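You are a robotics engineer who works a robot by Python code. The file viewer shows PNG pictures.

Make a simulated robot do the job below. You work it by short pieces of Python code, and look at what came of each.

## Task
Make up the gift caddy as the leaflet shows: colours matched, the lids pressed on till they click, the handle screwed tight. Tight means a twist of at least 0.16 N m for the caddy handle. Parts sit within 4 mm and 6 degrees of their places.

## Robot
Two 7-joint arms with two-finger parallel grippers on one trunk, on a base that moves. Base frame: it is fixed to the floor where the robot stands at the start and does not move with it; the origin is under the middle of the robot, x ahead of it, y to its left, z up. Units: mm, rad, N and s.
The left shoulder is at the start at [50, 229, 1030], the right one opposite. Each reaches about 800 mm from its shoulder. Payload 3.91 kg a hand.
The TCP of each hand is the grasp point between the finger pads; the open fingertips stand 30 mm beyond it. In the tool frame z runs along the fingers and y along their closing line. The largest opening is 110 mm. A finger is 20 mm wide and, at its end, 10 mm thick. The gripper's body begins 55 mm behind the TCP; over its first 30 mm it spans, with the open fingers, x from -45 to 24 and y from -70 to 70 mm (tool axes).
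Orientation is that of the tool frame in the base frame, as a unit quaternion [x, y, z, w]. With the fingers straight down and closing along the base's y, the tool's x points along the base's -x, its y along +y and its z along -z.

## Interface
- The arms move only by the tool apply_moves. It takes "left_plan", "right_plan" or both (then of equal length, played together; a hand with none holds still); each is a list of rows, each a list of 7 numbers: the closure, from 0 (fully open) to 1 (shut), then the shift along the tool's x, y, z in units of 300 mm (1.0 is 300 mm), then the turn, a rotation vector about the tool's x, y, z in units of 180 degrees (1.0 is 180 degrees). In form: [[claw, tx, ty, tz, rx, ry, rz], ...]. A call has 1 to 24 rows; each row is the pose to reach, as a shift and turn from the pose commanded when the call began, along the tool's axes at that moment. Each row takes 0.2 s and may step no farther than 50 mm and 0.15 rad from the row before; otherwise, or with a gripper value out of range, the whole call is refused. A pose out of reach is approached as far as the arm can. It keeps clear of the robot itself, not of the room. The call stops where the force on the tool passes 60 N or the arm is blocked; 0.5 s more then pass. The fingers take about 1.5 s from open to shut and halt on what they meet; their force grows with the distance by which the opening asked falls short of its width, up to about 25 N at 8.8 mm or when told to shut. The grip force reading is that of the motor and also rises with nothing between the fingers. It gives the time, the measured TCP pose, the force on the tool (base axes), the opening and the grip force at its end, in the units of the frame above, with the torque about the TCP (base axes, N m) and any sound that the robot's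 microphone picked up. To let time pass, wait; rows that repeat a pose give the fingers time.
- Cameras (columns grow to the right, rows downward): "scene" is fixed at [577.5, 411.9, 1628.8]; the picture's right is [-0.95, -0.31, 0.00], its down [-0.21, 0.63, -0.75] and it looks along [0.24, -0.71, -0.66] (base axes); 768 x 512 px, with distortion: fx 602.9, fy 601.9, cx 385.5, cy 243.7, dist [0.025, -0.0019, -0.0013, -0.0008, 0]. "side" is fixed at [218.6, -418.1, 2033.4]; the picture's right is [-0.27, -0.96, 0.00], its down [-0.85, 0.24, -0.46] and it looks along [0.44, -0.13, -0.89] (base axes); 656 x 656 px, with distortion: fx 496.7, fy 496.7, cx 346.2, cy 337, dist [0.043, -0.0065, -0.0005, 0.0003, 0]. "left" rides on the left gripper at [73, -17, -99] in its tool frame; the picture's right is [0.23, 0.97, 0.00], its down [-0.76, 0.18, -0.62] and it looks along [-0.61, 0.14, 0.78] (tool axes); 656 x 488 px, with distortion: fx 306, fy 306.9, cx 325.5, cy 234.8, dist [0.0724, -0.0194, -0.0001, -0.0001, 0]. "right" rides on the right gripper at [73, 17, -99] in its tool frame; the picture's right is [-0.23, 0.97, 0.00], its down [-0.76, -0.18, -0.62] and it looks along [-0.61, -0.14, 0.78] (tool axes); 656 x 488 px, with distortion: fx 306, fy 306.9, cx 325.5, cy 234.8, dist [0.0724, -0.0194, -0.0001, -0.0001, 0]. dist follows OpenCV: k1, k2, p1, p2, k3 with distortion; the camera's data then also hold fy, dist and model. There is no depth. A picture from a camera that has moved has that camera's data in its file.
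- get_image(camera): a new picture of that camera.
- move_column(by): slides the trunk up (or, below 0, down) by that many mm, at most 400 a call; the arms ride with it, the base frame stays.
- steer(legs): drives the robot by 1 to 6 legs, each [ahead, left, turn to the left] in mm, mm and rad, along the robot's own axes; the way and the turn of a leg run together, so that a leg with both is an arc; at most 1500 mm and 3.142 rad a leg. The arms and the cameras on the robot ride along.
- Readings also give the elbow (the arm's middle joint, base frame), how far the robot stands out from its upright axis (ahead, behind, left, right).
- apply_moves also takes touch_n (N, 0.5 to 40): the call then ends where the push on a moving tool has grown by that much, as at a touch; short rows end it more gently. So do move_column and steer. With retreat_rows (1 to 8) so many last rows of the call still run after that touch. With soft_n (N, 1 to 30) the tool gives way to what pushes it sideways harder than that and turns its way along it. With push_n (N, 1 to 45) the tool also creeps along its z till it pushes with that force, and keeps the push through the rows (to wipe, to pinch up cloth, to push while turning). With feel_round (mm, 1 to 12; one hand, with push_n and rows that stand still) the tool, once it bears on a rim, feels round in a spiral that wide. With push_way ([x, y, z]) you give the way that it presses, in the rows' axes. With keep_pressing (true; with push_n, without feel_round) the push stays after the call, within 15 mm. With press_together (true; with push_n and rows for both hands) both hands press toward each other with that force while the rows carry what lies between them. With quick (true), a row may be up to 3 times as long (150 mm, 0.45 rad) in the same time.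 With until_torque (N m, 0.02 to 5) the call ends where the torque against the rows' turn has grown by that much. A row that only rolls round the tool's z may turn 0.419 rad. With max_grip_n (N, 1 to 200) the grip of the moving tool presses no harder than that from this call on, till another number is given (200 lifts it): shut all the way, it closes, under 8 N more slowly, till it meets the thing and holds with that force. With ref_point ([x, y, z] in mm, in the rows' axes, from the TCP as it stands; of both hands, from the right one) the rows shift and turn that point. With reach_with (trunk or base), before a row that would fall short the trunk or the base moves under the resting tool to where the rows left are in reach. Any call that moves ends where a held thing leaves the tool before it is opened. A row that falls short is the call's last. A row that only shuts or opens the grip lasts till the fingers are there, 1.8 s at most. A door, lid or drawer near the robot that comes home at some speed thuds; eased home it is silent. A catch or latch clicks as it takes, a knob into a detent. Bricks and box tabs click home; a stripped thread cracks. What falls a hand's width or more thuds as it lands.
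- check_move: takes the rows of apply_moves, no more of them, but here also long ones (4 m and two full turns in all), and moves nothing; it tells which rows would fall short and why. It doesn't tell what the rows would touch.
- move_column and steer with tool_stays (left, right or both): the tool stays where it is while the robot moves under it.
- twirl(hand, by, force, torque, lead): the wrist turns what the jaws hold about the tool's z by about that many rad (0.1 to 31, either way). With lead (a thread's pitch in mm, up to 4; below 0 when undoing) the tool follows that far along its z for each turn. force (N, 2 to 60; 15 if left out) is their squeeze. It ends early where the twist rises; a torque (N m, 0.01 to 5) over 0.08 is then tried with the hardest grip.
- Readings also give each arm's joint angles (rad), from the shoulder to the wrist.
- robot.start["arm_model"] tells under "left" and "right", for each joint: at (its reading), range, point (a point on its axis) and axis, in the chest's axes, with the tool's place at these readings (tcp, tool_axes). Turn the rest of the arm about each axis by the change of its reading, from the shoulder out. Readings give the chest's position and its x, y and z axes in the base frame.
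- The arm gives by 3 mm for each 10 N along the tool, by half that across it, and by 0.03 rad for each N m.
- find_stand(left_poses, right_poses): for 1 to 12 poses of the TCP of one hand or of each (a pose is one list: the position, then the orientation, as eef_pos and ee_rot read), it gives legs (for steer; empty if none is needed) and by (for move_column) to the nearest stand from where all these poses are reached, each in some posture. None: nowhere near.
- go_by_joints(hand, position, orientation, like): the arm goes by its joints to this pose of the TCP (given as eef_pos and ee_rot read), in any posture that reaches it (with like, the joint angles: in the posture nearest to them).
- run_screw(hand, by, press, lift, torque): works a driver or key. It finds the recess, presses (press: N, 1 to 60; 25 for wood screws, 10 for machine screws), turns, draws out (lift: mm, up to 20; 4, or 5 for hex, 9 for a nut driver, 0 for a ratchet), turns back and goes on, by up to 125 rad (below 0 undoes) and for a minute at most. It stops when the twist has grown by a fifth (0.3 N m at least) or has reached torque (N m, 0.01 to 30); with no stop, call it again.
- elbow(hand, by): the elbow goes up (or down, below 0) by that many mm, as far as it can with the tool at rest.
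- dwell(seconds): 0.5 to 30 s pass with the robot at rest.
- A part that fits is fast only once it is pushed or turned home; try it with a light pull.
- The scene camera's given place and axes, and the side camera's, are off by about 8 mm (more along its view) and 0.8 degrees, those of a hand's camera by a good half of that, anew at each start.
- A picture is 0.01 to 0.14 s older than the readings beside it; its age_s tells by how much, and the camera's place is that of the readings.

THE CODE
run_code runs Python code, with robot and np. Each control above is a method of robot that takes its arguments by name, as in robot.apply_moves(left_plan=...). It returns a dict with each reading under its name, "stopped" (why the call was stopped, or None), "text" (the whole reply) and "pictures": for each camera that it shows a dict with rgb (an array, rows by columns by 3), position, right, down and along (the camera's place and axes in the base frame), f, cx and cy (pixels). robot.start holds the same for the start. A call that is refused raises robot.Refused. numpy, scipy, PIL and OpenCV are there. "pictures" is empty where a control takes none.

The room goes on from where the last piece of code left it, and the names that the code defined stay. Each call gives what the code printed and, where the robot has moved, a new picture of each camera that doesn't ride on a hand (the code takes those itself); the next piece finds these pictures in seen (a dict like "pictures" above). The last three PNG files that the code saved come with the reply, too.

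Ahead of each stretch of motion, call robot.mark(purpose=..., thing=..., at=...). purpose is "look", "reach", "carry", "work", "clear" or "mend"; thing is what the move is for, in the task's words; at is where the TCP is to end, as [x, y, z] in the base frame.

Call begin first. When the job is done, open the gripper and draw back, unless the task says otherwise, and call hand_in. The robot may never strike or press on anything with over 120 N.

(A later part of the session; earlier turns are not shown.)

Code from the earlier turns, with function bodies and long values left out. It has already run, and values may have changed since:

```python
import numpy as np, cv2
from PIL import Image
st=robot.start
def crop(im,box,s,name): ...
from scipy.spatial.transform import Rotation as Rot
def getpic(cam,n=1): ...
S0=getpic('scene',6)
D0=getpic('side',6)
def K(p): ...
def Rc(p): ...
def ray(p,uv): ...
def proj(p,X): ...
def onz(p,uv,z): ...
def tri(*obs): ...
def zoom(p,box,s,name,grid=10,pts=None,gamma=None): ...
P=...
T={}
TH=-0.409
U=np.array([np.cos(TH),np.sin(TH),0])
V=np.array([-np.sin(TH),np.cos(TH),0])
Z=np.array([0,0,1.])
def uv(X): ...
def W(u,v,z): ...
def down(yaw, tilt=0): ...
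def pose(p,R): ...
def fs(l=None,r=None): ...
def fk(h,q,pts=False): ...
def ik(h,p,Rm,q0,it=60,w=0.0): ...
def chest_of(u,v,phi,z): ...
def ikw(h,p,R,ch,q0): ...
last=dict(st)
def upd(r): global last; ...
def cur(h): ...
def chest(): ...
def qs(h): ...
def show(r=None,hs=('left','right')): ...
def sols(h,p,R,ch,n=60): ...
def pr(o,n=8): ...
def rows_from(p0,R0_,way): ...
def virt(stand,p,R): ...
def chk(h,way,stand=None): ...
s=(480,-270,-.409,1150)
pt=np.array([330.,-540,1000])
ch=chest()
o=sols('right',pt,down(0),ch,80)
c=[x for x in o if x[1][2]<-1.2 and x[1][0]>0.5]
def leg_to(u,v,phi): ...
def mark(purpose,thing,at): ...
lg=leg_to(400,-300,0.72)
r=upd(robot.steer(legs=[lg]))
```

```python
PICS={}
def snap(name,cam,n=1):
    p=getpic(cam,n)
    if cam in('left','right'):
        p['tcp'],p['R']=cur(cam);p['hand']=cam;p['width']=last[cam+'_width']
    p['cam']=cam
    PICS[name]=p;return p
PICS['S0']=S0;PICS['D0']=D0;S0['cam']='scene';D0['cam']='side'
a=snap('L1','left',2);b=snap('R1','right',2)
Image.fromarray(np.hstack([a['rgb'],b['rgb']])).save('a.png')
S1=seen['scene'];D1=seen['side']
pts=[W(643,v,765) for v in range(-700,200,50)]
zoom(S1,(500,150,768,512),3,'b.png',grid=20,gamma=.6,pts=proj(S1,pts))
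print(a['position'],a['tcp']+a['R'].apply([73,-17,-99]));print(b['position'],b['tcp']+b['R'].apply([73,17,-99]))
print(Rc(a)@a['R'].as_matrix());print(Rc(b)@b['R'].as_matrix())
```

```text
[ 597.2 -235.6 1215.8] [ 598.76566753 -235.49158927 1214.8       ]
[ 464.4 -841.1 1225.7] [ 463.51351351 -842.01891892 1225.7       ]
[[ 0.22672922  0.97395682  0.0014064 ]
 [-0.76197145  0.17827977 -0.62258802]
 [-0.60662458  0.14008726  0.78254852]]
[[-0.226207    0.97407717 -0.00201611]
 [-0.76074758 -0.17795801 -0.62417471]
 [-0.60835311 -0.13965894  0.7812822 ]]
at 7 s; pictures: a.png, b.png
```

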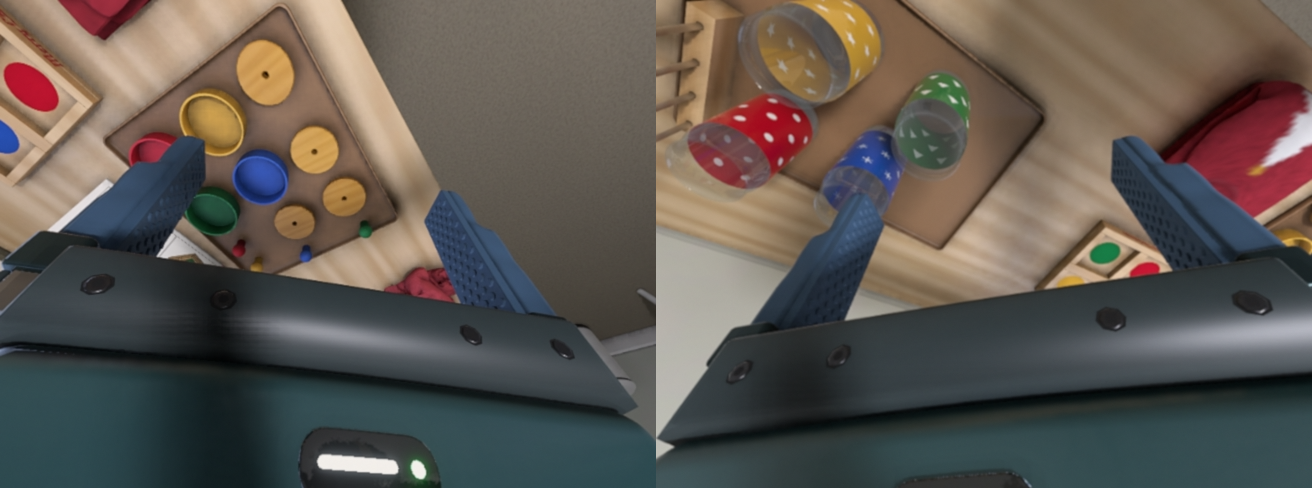

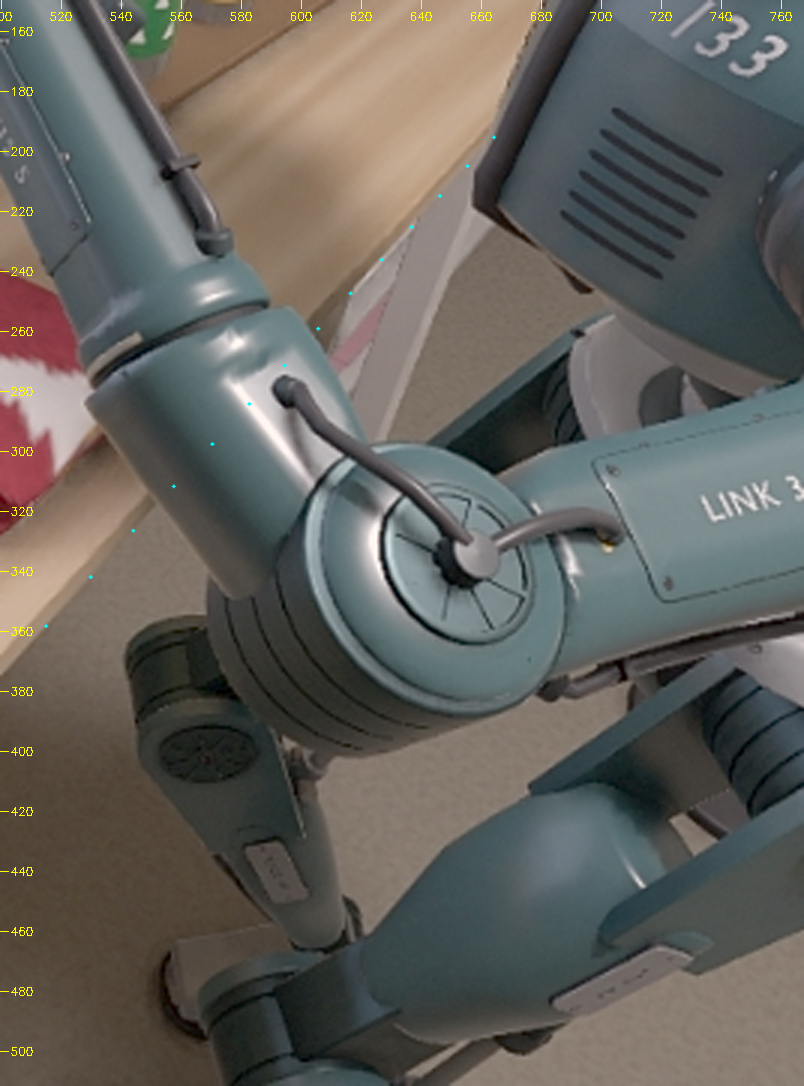

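```python
c,Rm=chest();c0=np.array([c[0],c[1],0])
def along(p,px,ys):
    d=ray(p,px);o=Rm.T@(p['position']-c0);d=Rm.T@d
    return [(o+d*(y-o[1])/d[1]).round() for y in ys]
for nm,px,ys in [('rhip',(690,285),(-80,-120,-160)),('rthigh top',(690,255),(-120,-180,-220)),('rknee',(568,400),(-60,-120)),('lhip',(750,400),(80,120,160)),('lknee',(590,490),(80,120,160)),('chestfront',(658,215),(0,-80,-120)),('chestlow',(695,247),(0,-80,-120)),('pelvis',(690,270),(0,-80,-120)),('toe',(556,480),(-60,-120))]:
    print(nm,along(S1,px,ys))
print(Rm.T@(onz(S1,(556,480),20)-c0))
```

```text
rhip [array([ 28., -80., 845.]), array([  -0., -120.,  805.]), array([ -29., -160.,  765.])]
rthigh top [array([  25., -120.,  883.]), array([ -15., -180.,  828.]), array([ -42., -220.,  792.])]
rknee [array([187., -60., 512.]), array([ 156., -120.,  424.])]
lhip [array([-57.,  80., 721.]), array([-16., 120., 780.]), array([ 25., 160., 838.])]
lknee [array([148.,  80., 390.]), array([176., 120., 470.]), array([203., 160., 550.])]
chestfront [array([ 179.,    0., 1071.]), array([ 133.,  -80., 1008.]), array([ 111., -120.,  976.])]
chestlow [array([ 104.,    0., 1008.]), array([ 50., -80., 938.]), array([  23., -120.,  902.])]
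pelvis [array([ 95.,   0., 959.]), array([ 40., -80., 883.]), array([  13., -120.,  845.])]
toe [array([149., -60., 162.]), array([ 115., -120.,   47.])]
[ 106.85448236 -134.10316945   20.02025772]
at 7 s; pictures: none, as the robot has not moved
```

```python
from scipy.spatial.transform import Slerp
def sim(h,way,ch=None,q=None,n=12,start=None,verbose=True):
    ch=ch or chest(); q=qs(h) if q is None else q
    p0,Ra=start or cur(h); out=[]
    for p,R in way:
        sl=Slerp([0,1],Rot.concatenate([Ra,R]));worst=0
        for s in np.linspace(0,1,n+1)[1:]:
            q,e1,e2,Ps=ikw(h,p0+(p-p0)*s,sl(s),ch,q);worst=max(worst,e1)
        if verbose: print(uv(p).round(),q.round(2),'err',round(worst,1),'elb',uv(Ps[3]).round())
        p0,Ra=p,R;out.append((q,Ps))
    return out
for yaw in (0.72,1.8):
    way=[(W(869,-822,1075),down(yaw)),(W(869,-822,975),down(yaw)),(W(869,-800,1180),down(yaw)),(W(1067,-156,1100),down(yaw+1)),(W(1067,-156,1000),down(yaw+1))]
    sim('right',way);print(chk('right',way)['text'])
zoom(S1,(420,60,560,300),5,'a.png',gamma=.6)
```

```text
[ 869. -822. 1075.] [2.24 0.83 1.22 1.43 1.12 1.48 0.83] err 0.0 elb [ 858. -522. 1285.]
[ 869. -822.  975.] [2.15 0.9  1.48 1.49 1.18 1.24 0.8 ] err 0.0 elb [ 866. -535. 1256.]
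[ 869. -800. 1180.] [2.34 0.73 0.98 1.33 1.04 1.7  0.88] err 0.0 elb [ 844. -505. 1320.]
[1067. -156. 1100.] [ 1.8  -0.23  1.54  0.84  1.46  1.77  1.52] err 0.1 elb [ 777. -205. 1227.]
[1067. -156. 1000.] [ 1.64 -0.28  1.59  0.96  1.52  1.61  1.47] err 0.0 elb [ 768. -189. 1179.]
every row is in reach
[ 869. -822. 1075.] [ 2.45  0.78  1.25  1.43  0.92  1.34 -0.17] err 0.0 elb [ 834. -529. 1323.]
[ 869. -822.  975.] [ 2.39  0.89  1.46  1.49  0.98  1.1  -0.2 ] err 0.0 elb [ 845. -550. 1291.]
[ 869. -800. 1180.] [ 2.52  0.64  1.08  1.33  0.84  1.57 -0.1 ] err 0.0 elb [ 817. -504. 1357.]
[1067. -156. 1100.] [ 1.9  -0.22  1.8   0.84  1.23  1.67  0.46] err 0.1 elb [ 774. -211. 1253.]
[1067. -156. 1000.] [ 1.76 -0.27  1.85  0.96  1.29  1.49  0.41] err 0.0 elb [ 769. -194. 1209.]
every row is in reach
at 7 s; pictures: scene, side, a.png
```

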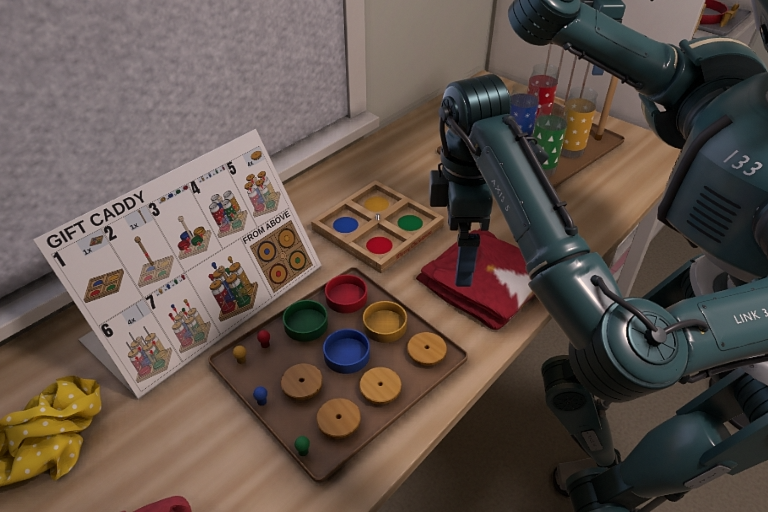

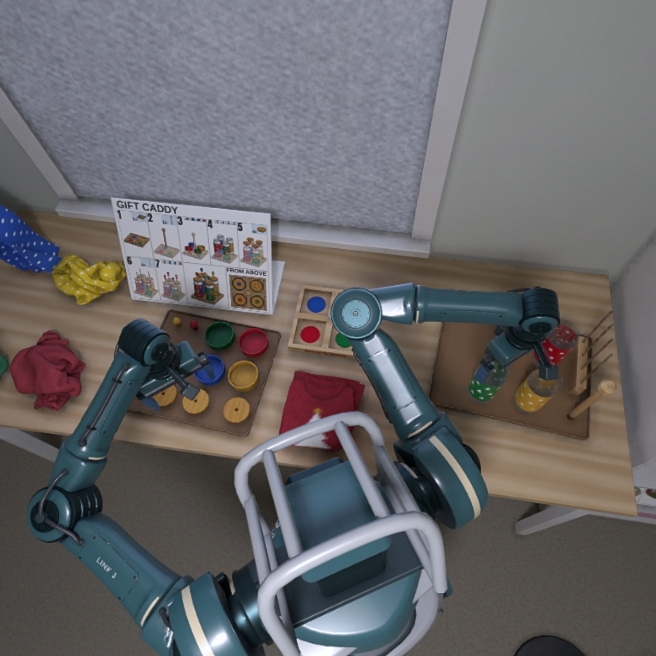

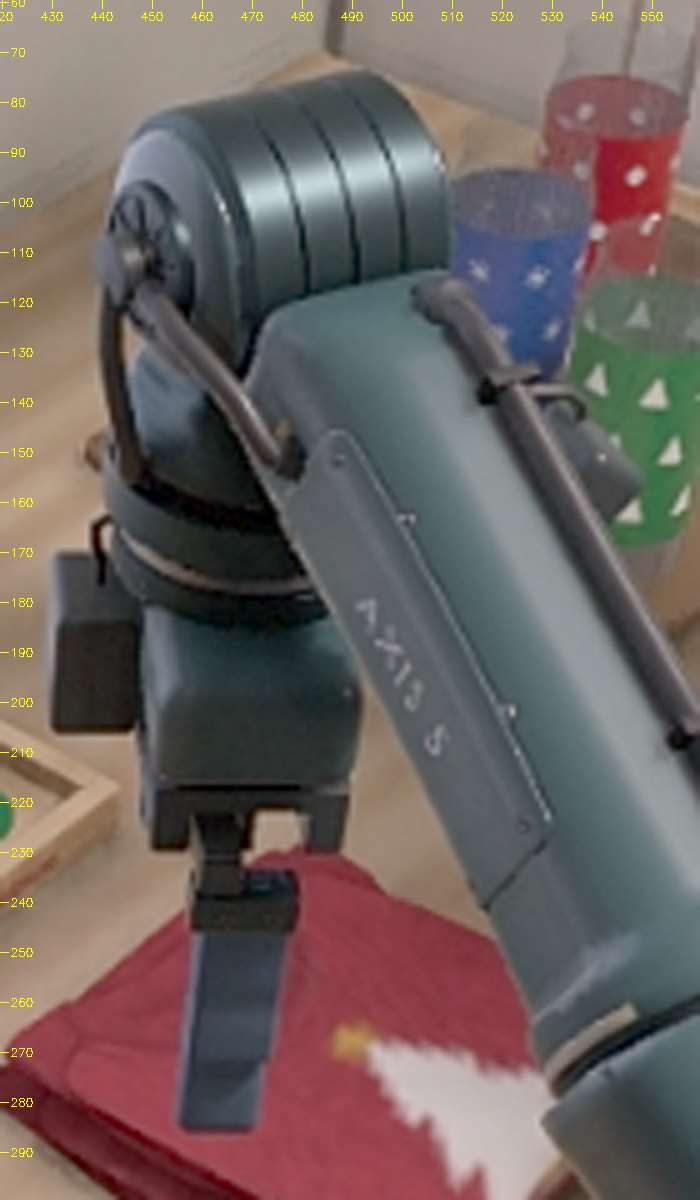

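```python
def ori(yaw,lu=0,lv=0):
    # (lu,lv): lean of the wrist end of the tool toward +u,+v (rad)
    return Rot.from_rotvec(np.cross(Z,lu*U+lv*V))*down(yaw)
YAW={'left':0.72,'right':0.72}; CL={'left':0.,'right':0.}
def decomp(R,near):
    b=-R.as_matrix()[:,2];ax=np.cross(Z,b);s=np.linalg.norm(ax);ang=np.arctan2(s,b[2])
    rv=ax/s*ang if s>1e-9 else np.zeros(3)
    l=np.cross(rv,Z);M=(Rot.from_rotvec(-rv)*R*down(0).inv()).as_rotvec()[2]
    return near+(M-near+np.pi)%(2*np.pi)-np.pi,l@U,l@V
def state(h):
    p,R=cur(h);y,lu,lv=decomp(R,YAW[h]);return np.r_[uv(p),y,lu,lv,CL[h]]
def wc(w): return float(np.clip(1-w/110,0,1))
def wp(u,v,z,yaw=None,lean=None,w=None): return dict(p=(u,v,z),yaw=yaw,lean=lean,w=w)
def dense(h,wps,rad):
    s0=state(h);S=[s0]
    for w in wps:
        s=np.full(7,np.nan);s[:3]=w['p']
        if w['yaw'] is not None:s[3]=w['yaw']
        if w['lean'] is not None:s[4:6]=w['lean']
        if w['w'] is not None:s[6]=wc(w['w'])
        S.append(s)
    S=np.array(S);d=np.r_[0,np.cumsum(np.linalg.norm(np.diff(S[:,:3],axis=0),axis=1)+1e-6)]
    for j in range(3,7):
        ok=~np.isnan(S[:,j]);S[:,j]=np.interp(d,d[ok],S[ok,j])
    out=[S[0]]
    for i in range(1,len(S)-1):
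        la,lb=d[i]-d[i-1],d[i+1]-d[i];r=rad[i-1] if np.ndim(rad) else rad
        a=S[i]+(S[i-1]-S[i])*min(.5,r/la);b=S[i]+(S[i+1]-S[i])*min(.5,r/lb)
        for t in np.linspace(0,1,15): out.append((1-t)**2*a+2*t*(1-t)*S[i]+t*t*b)
    out.append(S[-1]);return np.array(out)
def timed(D,v,w):
    dd=np.diff(D,axis=0)
    c=np.maximum(np.linalg.norm(dd[:,:3],axis=1)/v,np.linalg.norm(dd[:,3:6],axis=1)/w)+1e-7
    return np.r_[0,np.cumsum(c)]
def prof(n):
    g=np.ones(n)
    if n>=6: g[0]=.45;g[1]=.85;g[-1]=.3;g[-2]=.7
    elif n>=3: g[0]=.6;g[-1]=.5
    return g
def sample(D,c,n):
    s=np.cumsum(prof(n));s=s/s[-1]*c[-1]
    return np.array([np.interp(s,c,D[:,j]) for j in range(7)]).T
def nrows(c):
    n=1
    while prof(n).sum()<c[-1]:n+=1
    return n
def plan(hw,v=46,w=.14,rad=40,n=None):
    Ds={h:dense(h,x,rad) for h,x in hw.items()};cs={h:timed(D,v,w) for h,D in Ds.items()}
    n=max([nrows(c) for c in cs.values()]+[n or 1])
    return {h:sample(Ds[h],cs[h],n) for h in Ds}
def poses(S): return [(W(*s[:3]),ori(*s[3:6]),s[6]) for s in S]
def play(Sd,hold=0,**kw):
    Sd={h:np.vstack([S]+[S[-1:]]*hold) for h,S in Sd.items()}
    n=len(next(iter(Sd.values())));k=-(-n//24);idx=np.array_split(np.arange(n),k)
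    for ii in idx:
        args={h+'_plan':rows_from(*cur(h),poses(S[ii])) for h,S in Sd.items()}
        r=upd(robot.apply_moves(**args,**kw))
        for h,S in Sd.items():
            YAW[h]=S[ii[-1],3];CL[h]=S[ii[-1],6]
        if r['stopped']: break
    return r
def pre(Sd):
    ok=True
    for h,S in Sd.items():
        Pp=poses(S);step=-(-len(Pp)//24);Pp=Pp[::-1][::step][::-1]
        t=robot.check_move(**{h+'_plan':rows_from(*cur(h),Pp)})['text']
        if 'every row is in reach' not in t: ok=False;print(h,t)
    return ok
def go(h,wps,v=46,w=.14,rad=40,n=None,hold=0,check=True,**kw):
    Sd=plan({h:wps},v,w,rad,n)
    if check and not pre(Sd): raise RuntimeError('reach')
    r=play(Sd,hold,**kw);print('rows',len(Sd[h]));show(r,(h,));print('    state',state(h).round(3));return r
mark('reach','caddy handle',W(869,-822,1070))
r=go('right',[wp(869,-822,1070,yaw=2.3,lean=(0,0),w=70)])
b=snap('R2','right',2);zoom(b,(0,0,656,330),2,'a.png',grid=20)
```

```text
rows 13
stopped: None
  > right joints allow a turn about the tool's z of: [3.84, -2.618]
right uvz [ 868.1 -821.3 1070.7] z [-0.    -0.002 -1.   ] x [ 0.669 -0.743  0.001] w 70.0 gf 0.1 F [ 0.3  0.5 -0.5] T [ 0.01  0.02 -0.02] 
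    q [2.55, 0.757, 1.281, 1.438, 0.819, 1.264, -0.62] elb [ 821. -532. 1339.]
base [ 401.4 -301. ] 0.722 chest z 1158.3 t 10.2
    state [ 8.68126e+02 -8.21294e+02  1.07070e+03  2.30400e+00  0.00000e+00
  2.00000e-03  3.64000e-01]
at 10 s; pictures: scene, side, a.png
```

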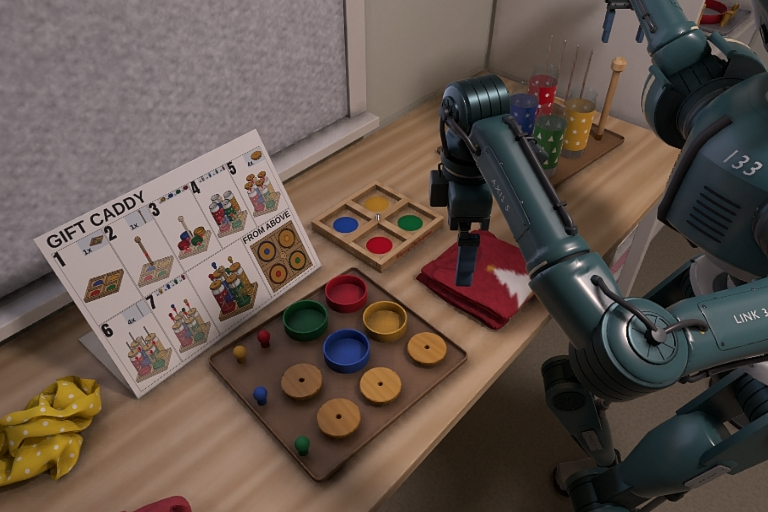

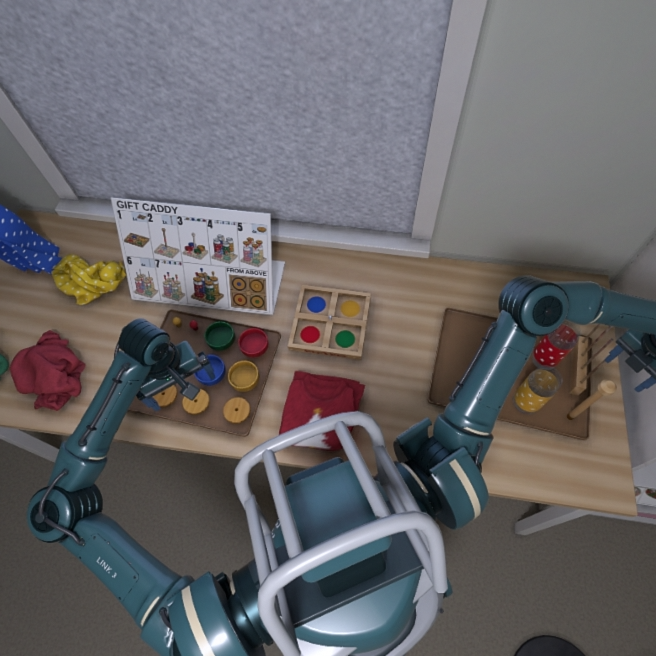

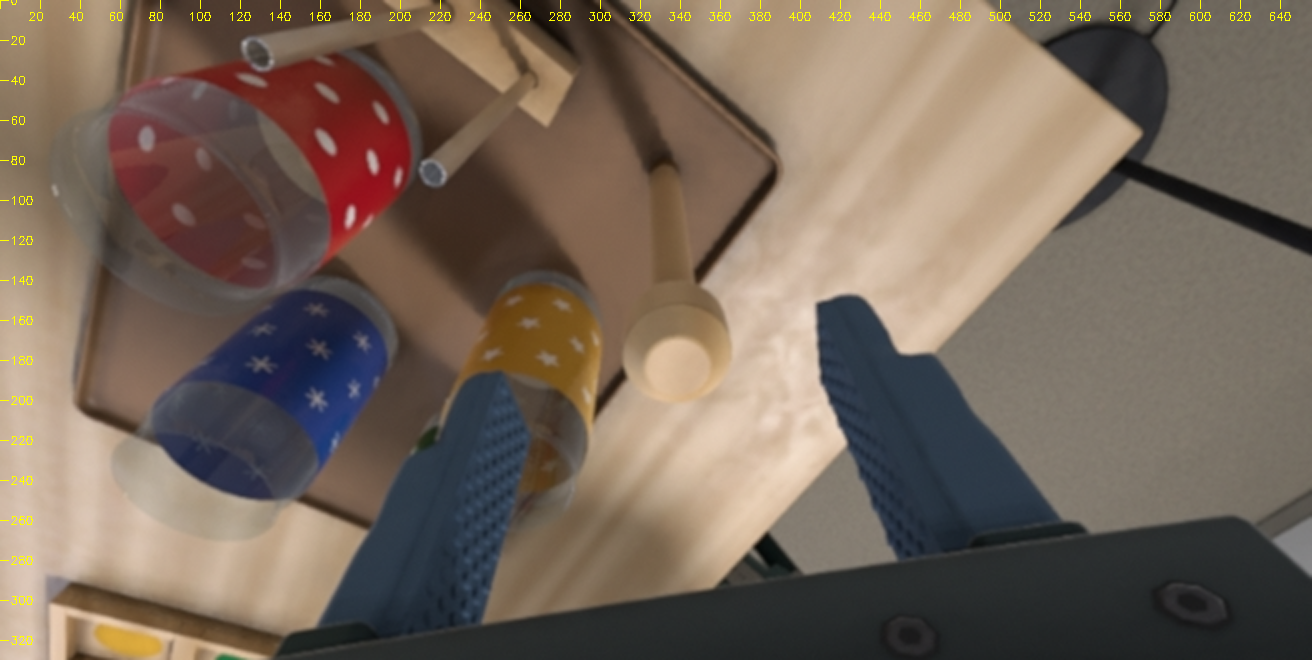

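```python
np.set_printoptions(suppress=True,linewidth=170)
for k,p in PICS.items():
    if 'hand' in p: print(k,p['R'].inv().apply(p['position']-p['tcp']).round(2),Rot.from_matrix(Rc(p)@p['R'].as_matrix()).as_rotvec().round(4))
zoom(PICS['L1'],(0,0,420,290),3.3,'a.png',grid=10,gamma=.8)
zoom(PICS['R1'],(0,0,420,290),3.3,'b.png',grid=10,gamma=.8)
zoom(PICS['R1'],(360,100,656,300),4.5,'c.png',grid=10,gamma=.8)
```

```text
L1 [  74.52  -16.62 -100.  ] [ 0.5657  0.451  -1.2876]
R1 [ 71.87  17.6  -99.  ] [ 0.4812  0.6022 -1.7229]
R2 [ 73.83  16.25 -98.19] [ 0.4794  0.6057 -1.7236]
at 10 s; pictures: a.png, b.png, c.png
```

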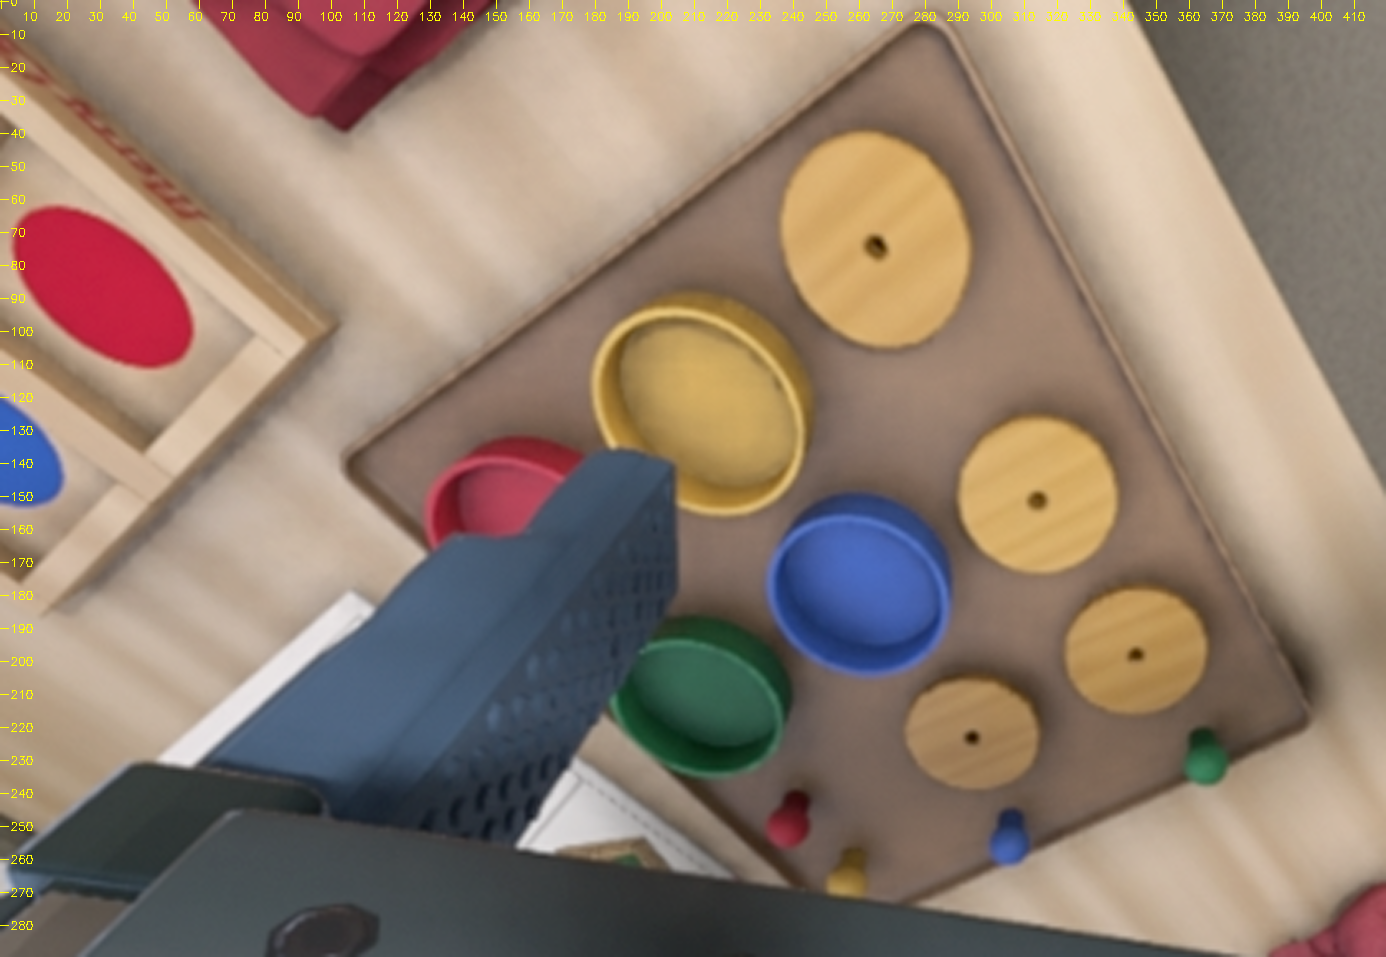

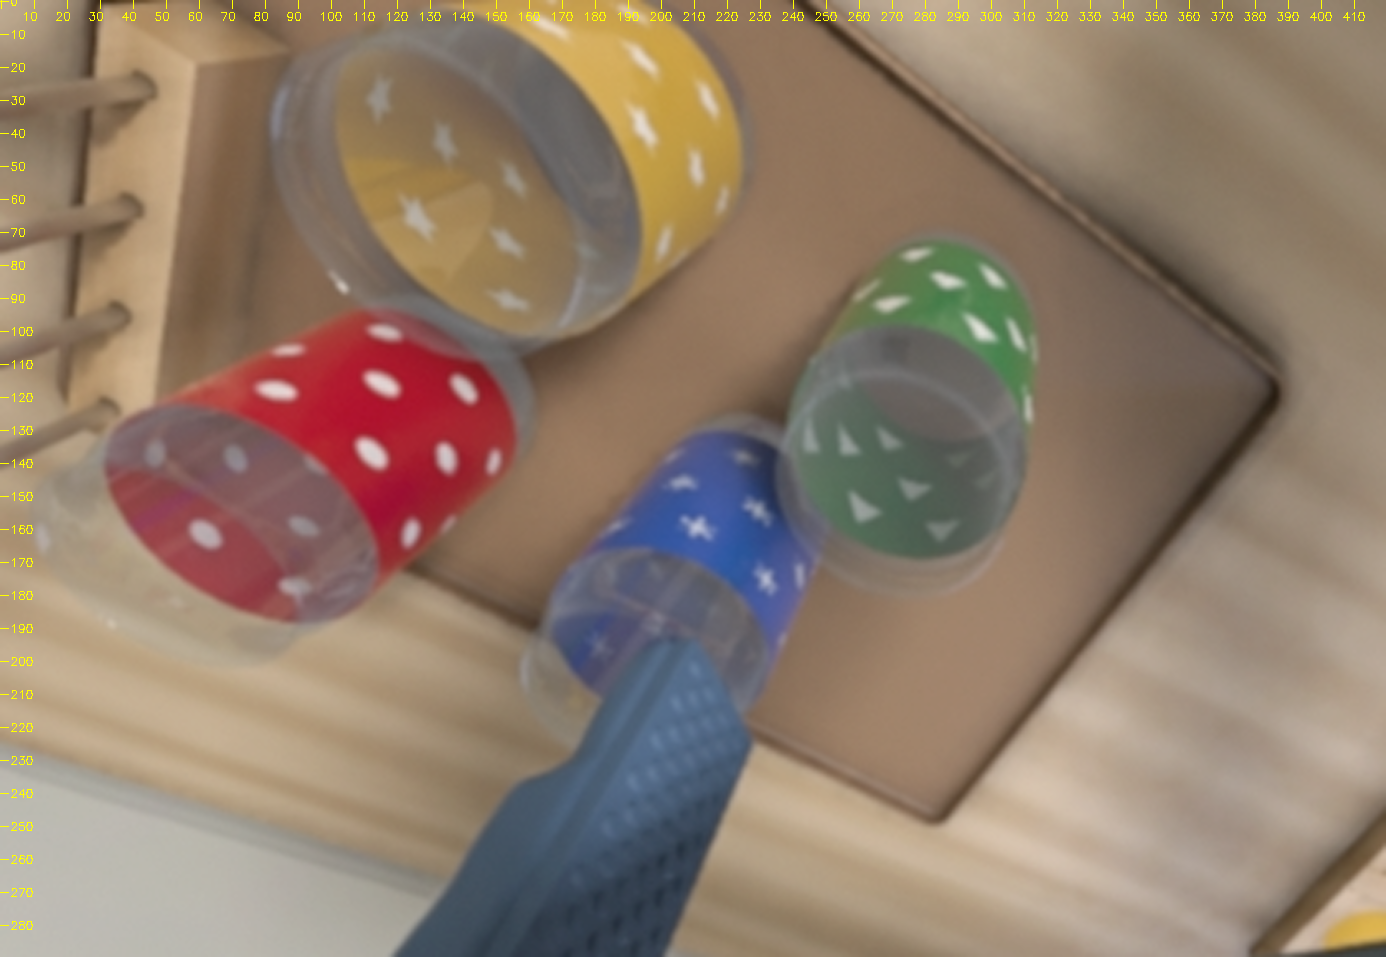

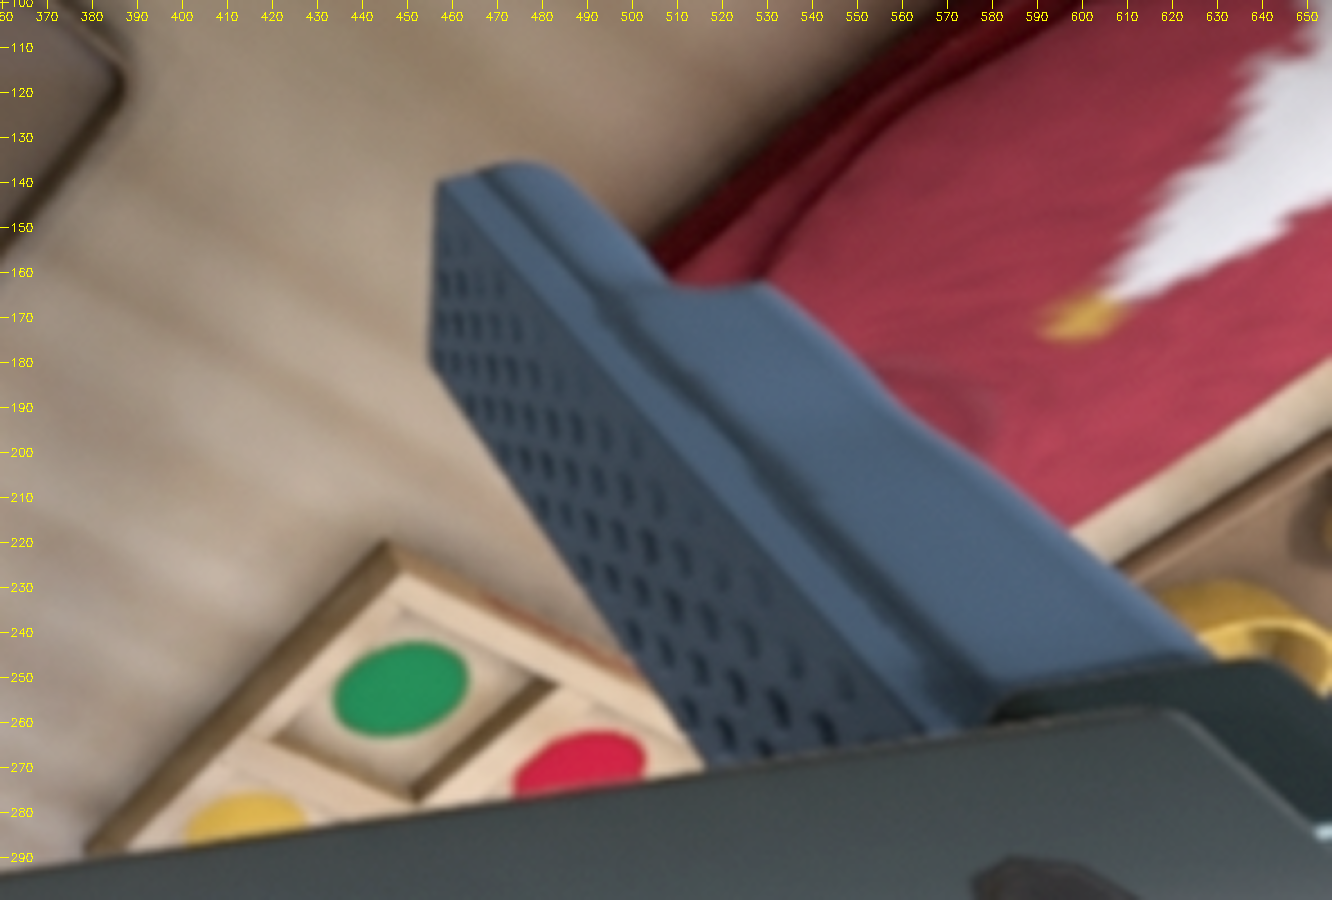

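```python
def tile(items,name,cols=3):
    ims=[zoom(p,b,s,None,grid=g,gamma=ga,pts=pt) for p,b,s,g,ga,pt in [tuple(i)+(5,.8,None)[len(i)-3:] for i in items]]
    H=max(i.shape[0] for i in ims);Wd=max(i.shape[1] for i in ims)
    rows=-(-len(ims)//cols);out=np.zeros((rows*H,cols*Wd,3),np.uint8)
    for k,i in enumerate(ims): out[k//cols*H:k//cols*H+i.shape[0],k%cols*Wd:k%cols*Wd+i.shape[1]]=i
    Image.fromarray(out).save(name)
R1,R2,L1=PICS['R1'],PICS['R2'],PICS['L1']
PICS['R0']=dict(st['pictures']['right'],hand='right',cam='right',tcp=np.array(st['right_eef_pos']),R=Rot.from_quat(st['right_ee_rot']),width=110)
PICS['L0']=dict(st['pictures']['left'],hand='left',cam='left',tcp=np.array(st['left_eef_pos']),R=Rot.from_quat(st['left_ee_rot']),width=110)
tile([(R1,(180,180,240,240),8),(R1,(440,125,500,185),8),(R2,(225,175,285,235),8),(R2,(390,135,450,195),8),(L1,(165,125,225,185),8),(L1,(415,180,475,240),8)],'a.png')
tile([(R2,(300,65,400,210),7,10),(R2,(110,0,300,145),5,10)],'b.png',2)
```

```text
at 10 s; pictures: a.png, b.png
```

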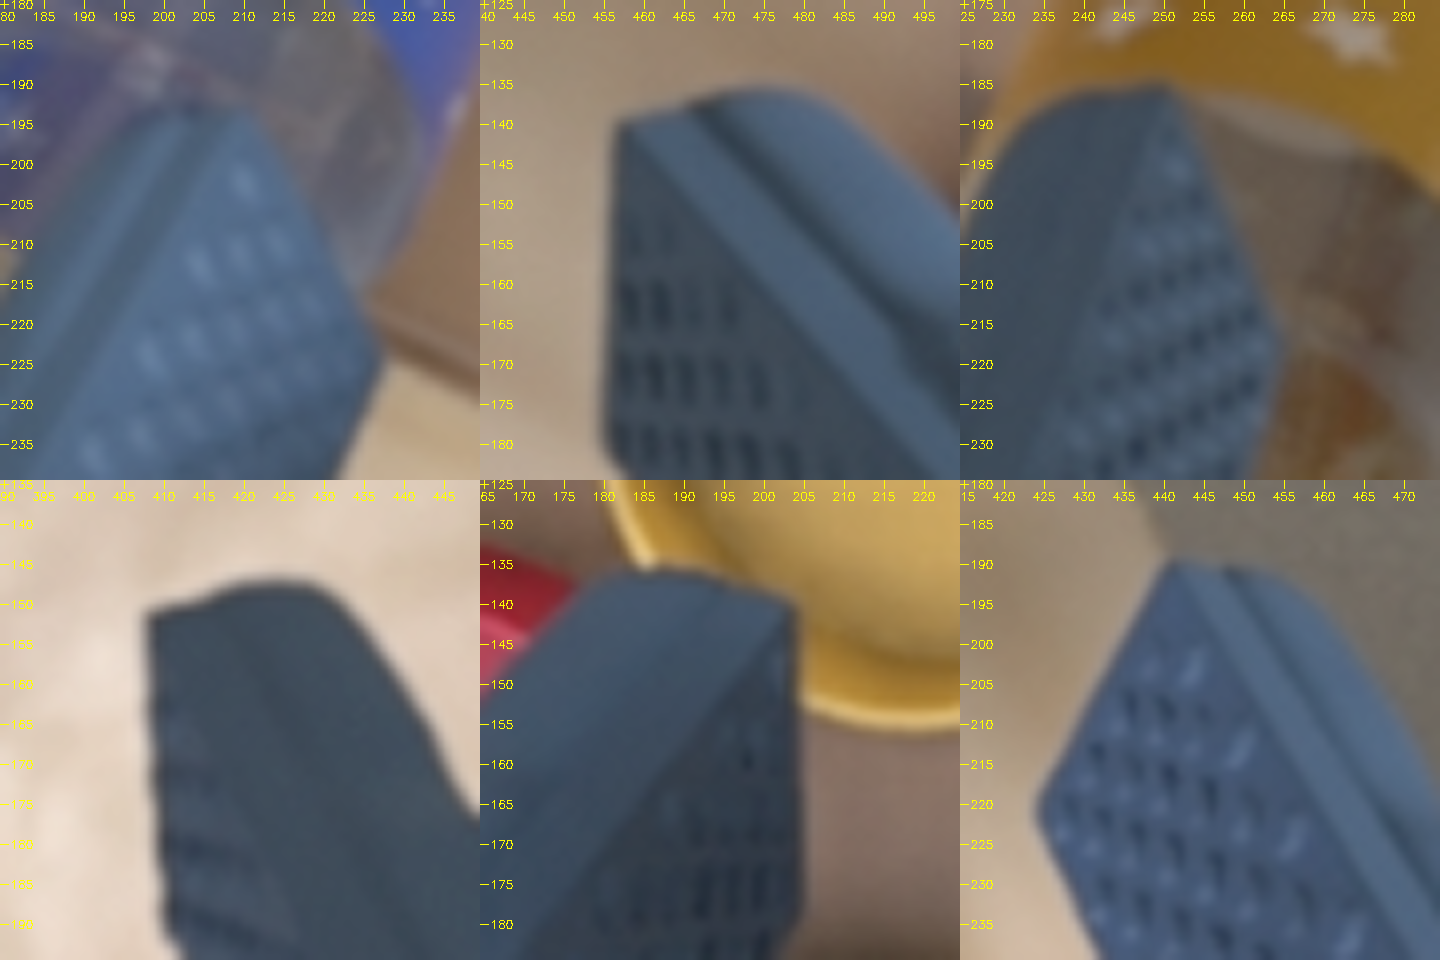

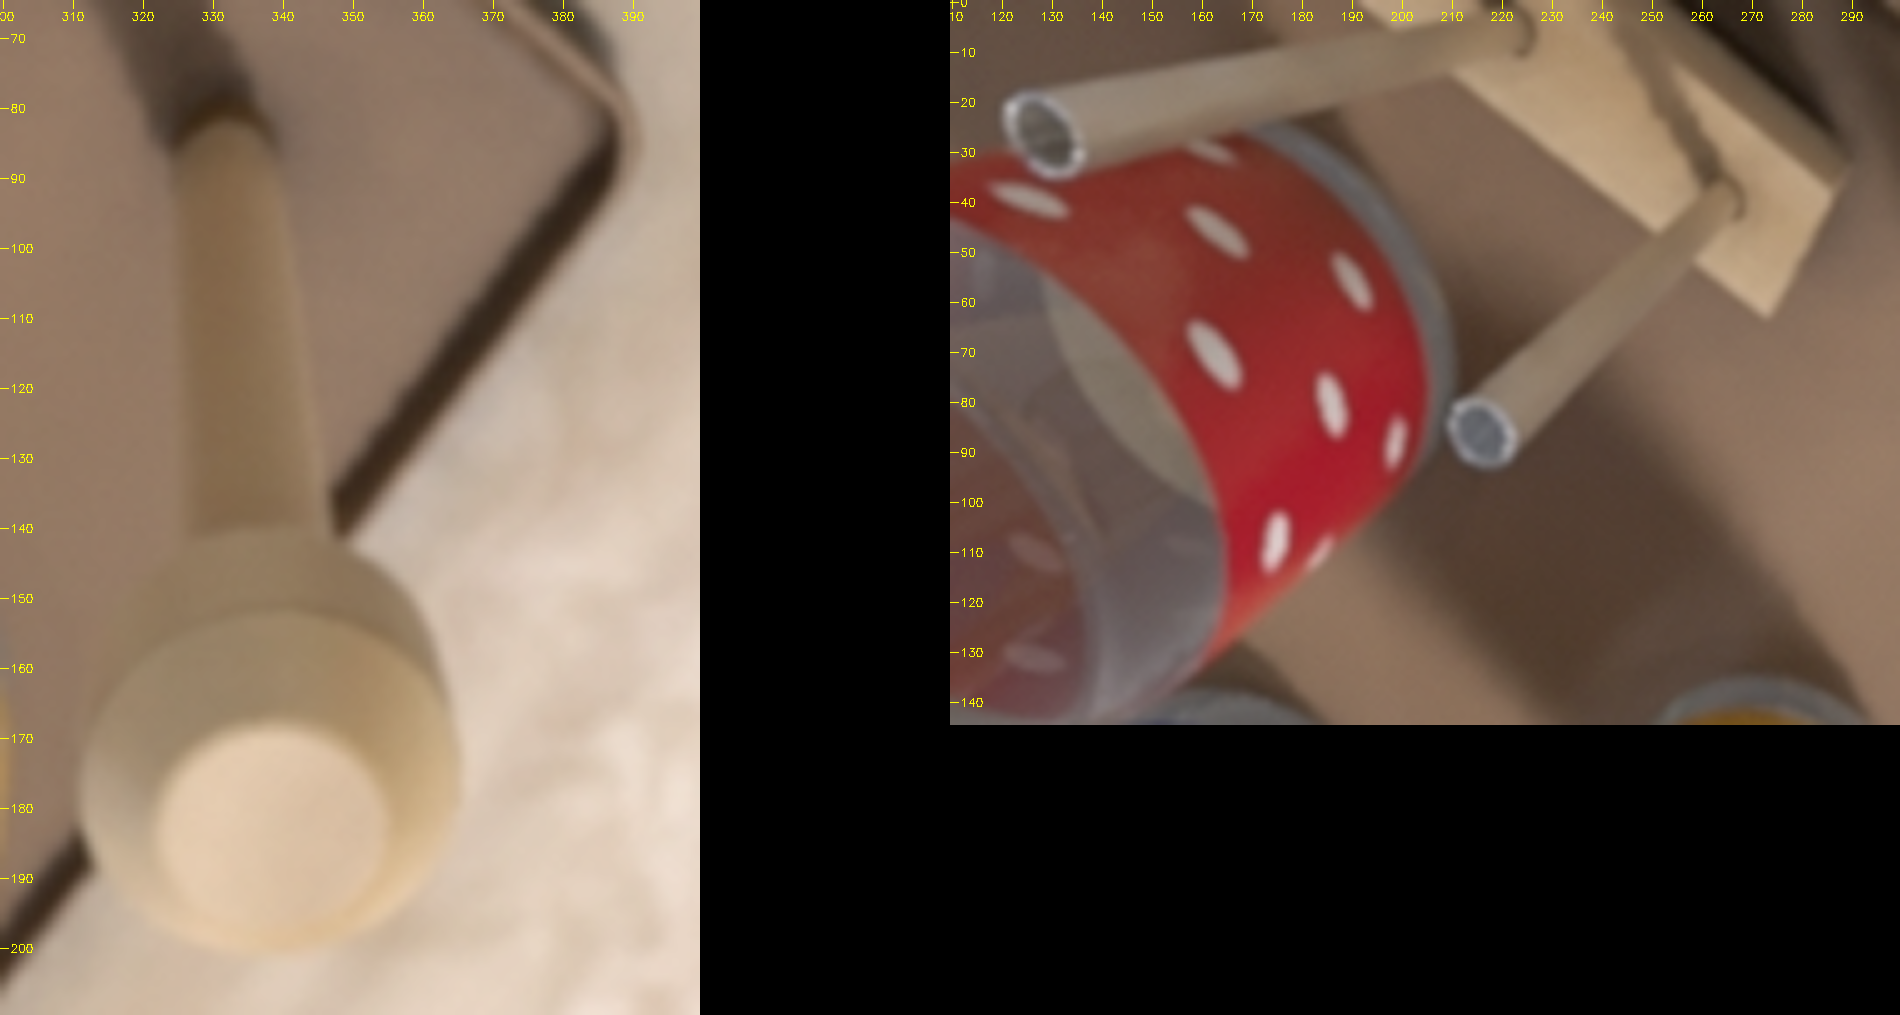

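```python
MT=np.array([U,V,Z])  # base->table
MOUNT={'left':(np.array([73.,-17,-99]),None),'right':(np.array([73.,17,-99]),None)}
for h in MOUNT:
    Ms=Rot.from_matrix([Rc(p)@p['R'].as_matrix() for p in PICS.values() if p.get('hand')==h]).mean().as_matrix()
    MOUNT[h]=(MOUNT[h][0],Ms)   # rows: camera axes in tool frame
PAR={};PRI={}
def par(name,val,sig=None,force=False):
    if name not in PAR or force:
        PAR[name]=np.atleast_1d(np.array(val,float)).copy()
        PRI[name]=(PAR[name].copy(),np.broadcast_to(np.array(1e3 if sig is None else sig,float),PAR[name].shape).copy())
for c_ in('scene','side'): par('cam_'+c_,np.zeros(6),[8,8,14,14,14,14])
for c_ in('left','right'): par('cam_'+c_,np.zeros(6),[3,3,4,7,7,7])
def rv2m(v): return cv2.Rodrigues(np.asarray(v,float))[0]
def toolpose(name,Pm=None):
    Pm=Pm or PAR;p=PICS[name]
    if 'base' not in p:
        h=p['hand'];Rb=Rot.from_matrix(Rc(p).T@MOUNT[h][1]);Rm=Rot.concatenate([p['R'],Rb]).mean()
        tb=p['position']-Rm.apply(MOUNT[h][0]);p['alt']=(uv(p['tcp']),uv(tb))
        p['base']=(uv((p['tcp']+tb)/2),MT@Rm.as_matrix())
    t,R=p['base'];d=Pm.get('pose_'+name)
    if d is not None: t=t+d[:3];R=rv2m(d[3:]/1000)@R
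    return t,R
def campose(name,Pm=None,frame='table'):
    Pm=Pm or PAR;p=PICS[name];d=Pm['cam_'+p['cam']]
    if 'hand' in p:
        o,M=MOUNT[p['hand']];o=o+M.T@d[:3];M=rv2m(d[3:]/1000)@M
        if frame=='tool': return o,M
        t,R=toolpose(name,Pm);return t+R@o,M@R.T
    if 'RcT' not in p: p['RcT']=Rc(p)@MT.T
    M=p['RcT'];return uv(p['position'])+M.T@d[:3],rv2m(d[3:]/1000)@M
def pj(name,X,Pm=None,frame='table'):
    p=PICS[name];o,M=campose(name,Pm,frame);Y=(np.asarray(X,float)-o)@M.T
    x=Y[...,0]/Y[...,2];y=Y[...,1]/Y[...,2];r2=x*x+y*y;k1,k2,p1,p2,k3=p['dist'];g=1+k1*r2+k2*r2*r2
    return np.stack([p['f']*(x*g+2*p1*x*y+p2*(r2+2*x*x))+p['cx'],p['fy']*(y*g+p1*(r2+2*y*y)+2*p2*x*y)+p['cy']],-1)
def und(name,px):
    p=PICS[name];n=cv2.undistortPointsIter(np.array(px,float).reshape(-1,1,2),K(p),np.array(p['dist'],float),None,None,(3,30,1e-9)).reshape(-1,2)
    return np.c_[n,np.ones(len(n))]
def bk(name,px,z,frame='table',ax=2):
    o,M=campose(name,None,frame);d=und(name,px)@M;X=o+d*((z-o[ax])/d[:,ax:ax+1])
    return X[0] if np.ndim(px)==1 else X
OBS={}  # key -> (param names, residual fn)
def deps(name):
    p=PICS[name]
    if 'hand' in p:
        par('pose_'+name,np.zeros(6),[.45,.45,.45,1,1,1]);return ['cam_'+p['cam'],'pose_'+name]
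    return ['cam_'+p['cam']]
def opt(name,pt,px,s=.5,z0=None):
    px=np.array(px,float)
    if pt not in PAR: par(pt,uv(T[pt]) if pt in T and z0 is None else bk(name,px,z0))
    OBS[(name,pt)]=(deps(name)+[pt],lambda Pm:(pj(name,Pm[pt],Pm)-px)/s)
par('fing',[10,0,30],[.7,.3,.4])
def ofing(name,sx,sy,px,s=.4):
    px=np.array(px,float);w=PICS[name]['width']
    OBS[(name,'f',sx,sy)]=(['cam_'+PICS[name]['cam'],'fing'],lambda Pm:(pj(name,[sx*Pm['fing'][0],sy*(w/2+Pm['fing'][1]),Pm['fing'][2]],Pm,'tool')-px)/s)
COV={}
def solve(free=None,keys=None,it=8,verbose=True):
    ks=list(keys or OBS)
    if free is not None: ks=[k for k in ks if any(n in free for n in OBS[k][0])]
    names=sorted({n for k in ks for n in OBS[k][0] if free is None or n in free})
    off={};N=0
    for n in names: off[n]=N;N+=len(PAR[n])
    for i in range(it):
        H=np.zeros((N,N));g=np.zeros(N)
        for n in names:
            s=slice(off[n],off[n]+len(PAR[n]));w=1/PRI[n][1]**2;H[s,s]+=np.diag(w);g[s]+=w*(PAR[n]-PRI[n][0])
        for k in ks:
            dn,f=OBS[k];r=np.ravel(f(PAR));w=1/np.sqrt(1+(r/2)**2) if i>=2 else np.ones(len(r));J=[];ix=[]
            for n in dict.fromkeys(dn):
                if n not in off: continue
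                for j in range(len(PAR[n])):
                    PAR[n][j]+=1e-3;J.append((np.ravel(f(PAR))-r)*1e3);PAR[n][j]-=1e-3;ix.append(off[n]+j)
            J=np.array(J).T;H[np.ix_(ix,ix)]+=J.T@(J*w[:,None]);g[ix]+=J.T@(w*r)
        d=-np.linalg.solve(H,g)
        for n in names: PAR[n]+=d[off[n]:off[n]+len(PAR[n])]
        if i>=3 and np.abs(d).max()<.01: break
    C=np.sqrt(np.diag(np.linalg.inv(H)))
    for n in names: COV[n]=C[off[n]:off[n]+len(PAR[n])]
    rs={k:np.sqrt(np.mean(np.ravel(OBS[k][1](PAR))**2)) for k in ks}
    if verbose: print('rms',round(np.sqrt(np.mean(np.array(list(rs.values()))**2)),2),'worst',[(k,round(v,1)) for k,v in sorted(rs.items(),key=lambda a:-a[1])[:6]])
def pp(*names):
    for n in names: print(n,PAR[n].round(2),'+-',COV.get(n,np.zeros(1)).round(2))
for k,(a,b) in P.items():
    s=.4 if k[:3] in('lid','red','grn','yel','blu') or k in('tg','tb','ty','tr') else 1.
    if k.startswith('tray') or k=='hfoot': s=1.5
    opt('S0',k,a,s);opt('D0',k,b,s)
for k,px in dict(lid1=(265.0,74.4),lid2=(314.0,151.2),lid3=(343.9,198.0),lid4=(294.3,223.0),tg=(365.2,231.3),tb=(305.5,256.0),tr=(238.6,250.0)).items(): opt('L1',k,px,.4)
opt('L1','c_red',(93,104.3),1.);opt('R1','c_gr',(448,226.7),1.);opt('R1','grn',(448.4,252.8),.7)
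opt('R2','knob',(338.5,182.7),.5);opt('R2','s4',(216.1,86),.5);opt('R2','s3',(128.6,26.4),.5)
for nm,l in dict(R1=[(210,192.4),(227.8,224.6),(456.4,139.6),(454.5,180)],R2=[(250.8,184.8),(265.3,218.3),(407.6,150.9),(409.8,189.2)],L1=[(204.2,139.6),(204.9,178.8),(440.6,189.5),(423.8,220.8)]).items():
    for (sx,sy),px in zip([(1,-1),(-1,-1),(1,1),(-1,1)],l): ofing(nm,sx,sy,px)
solve();pp('cam_scene','cam_side','cam_left','cam_right','fing','knob','hfoot','stud','grn','red','blue','yel','lid1','lid2','lid3','lid4','s3','s4','gg','gb','gr','gy')
```

```text
rms 0.29 worst [(('R2', 'f', -1, -1), np.float64(1.2)), (('R2', 'f', 1, 1), np.float64(1.0)), (('R1', 'f', 1, -1), np.float64(0.8)), (('R2', 'f', 1, -1), np.float64(0.6)), (('R2', 'f', -1, 1), np.float64(0.6)), (('R1', 'f', -1, -1), np.float64(0.6))]
cam_scene [ 6.25 -4.61 -1.3   4.96 -5.73 -0.95] +- [4.45 5.64 5.84 4.67 3.6  3.76]
cam_side [0.31 1.7  1.62 1.71 6.21 2.5 ] +- [6.42 5.81 3.65 4.68 4.72 2.11]
cam_left [ 0.08  2.51 -0.28 -0.19 -1.13 -7.43] +- [0.87 0.82 0.69 5.2  5.   1.84]
cam_right [-2.84 -0.08  4.66  2.23 -2.61  0.25] +- [0.64 0.62 0.72 3.95 3.93 1.6 ]
fing [ 9.6   0.54 30.  ] +- [0.07 0.21 0.39]
knob [ 854.43 -807.14 1001.5 ] +- [1.04 1.4  2.92]
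hfoot [ 855.1  -806.16  787.53] +- [4.14 5.99 7.35]
stud [1048.48 -150.89  818.53] +- [3.57 2.93 4.65]
grn [ 996.62 -200.21  792.23] +- [1.8  1.73 2.69]
red [ 997.84 -100.3   791.72] +- [2.12 1.92 3.03]
blue [1097.23 -101.4   792.15] +- [2.46 1.99 3.18]
yel [1096.16 -201.15  792.93] +- [2.35 1.94 3.12]
lid1 [750.44  49.74 799.12] +- [1.5  1.69 3.35]
lid2 [760.21 161.23 799.03] +- [1.63 2.13 3.23]
lid3 [768.08 250.72 799.58] +- [1.75 2.59 3.18]
lid4 [862.67 242.17 799.87] +- [2.01 2.6  3.27]
s3 [ 973.66 -826.43  997.34] +- [1.42 1.21 3.31]
s4 [ 934.07 -821.79  996.81] +- [0.78 1.3  3.38]
gg [ 890.2  -575.93  918.71] +- [2.68 3.39 4.34]
gb [ 995.14 -623.76  919.98] +- [3.12 3.56 4.55]
gr [1012.47 -747.46  917.81] +- [3.3  3.94 4.91]
gy [ 878.28 -693.98  918.83] +- [2.71 3.63 4.62]
at 10 s; pictures: none, as the robot has not moved
```

```python
k=PAR['knob']
mark('reach','caddy handle',W(k[0],k[1],986))
r=go('right',[wp(k[0],k[1],1040),wp(k[0],k[1],986,yaw=2.3,lean=(0,0),w=60)],v=30,rad=20)
b=snap('R3','right',2);deps('R3')
zoom(b,(0,0,656,330),2,'a.png',grid=20,pts=pj('R3',[PAR[n] for n in('knob','hfoot','s3','s4')]))
zoom(b,(230,70,450,300),5,'b.png',grid=10)
```

```text
rows 4
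stopped: None
  > right joints allow a turn about the tool's z of: [3.84, -2.618]
right uvz [ 854.7 -807.5  988.3] z [-0.002  0.    -1.   ] x [ 0.661 -0.75  -0.002] w 60.1 gf 0.1 F [-0.3 -0.3  0. ] T [-0.03 -0.03  0.02] 
    q [2.508, 0.819, 1.431, 1.587, 0.885, 1.038, -0.688] elb [ 831. -544. 1318.]
base [ 401.4 -301. ] 0.722 chest z 1158.3 t 11.8
    state [ 854.729 -807.483  988.3      2.294    0.002   -0.       0.455]
at 12 s; pictures: scene, side, a.png, b.png
```

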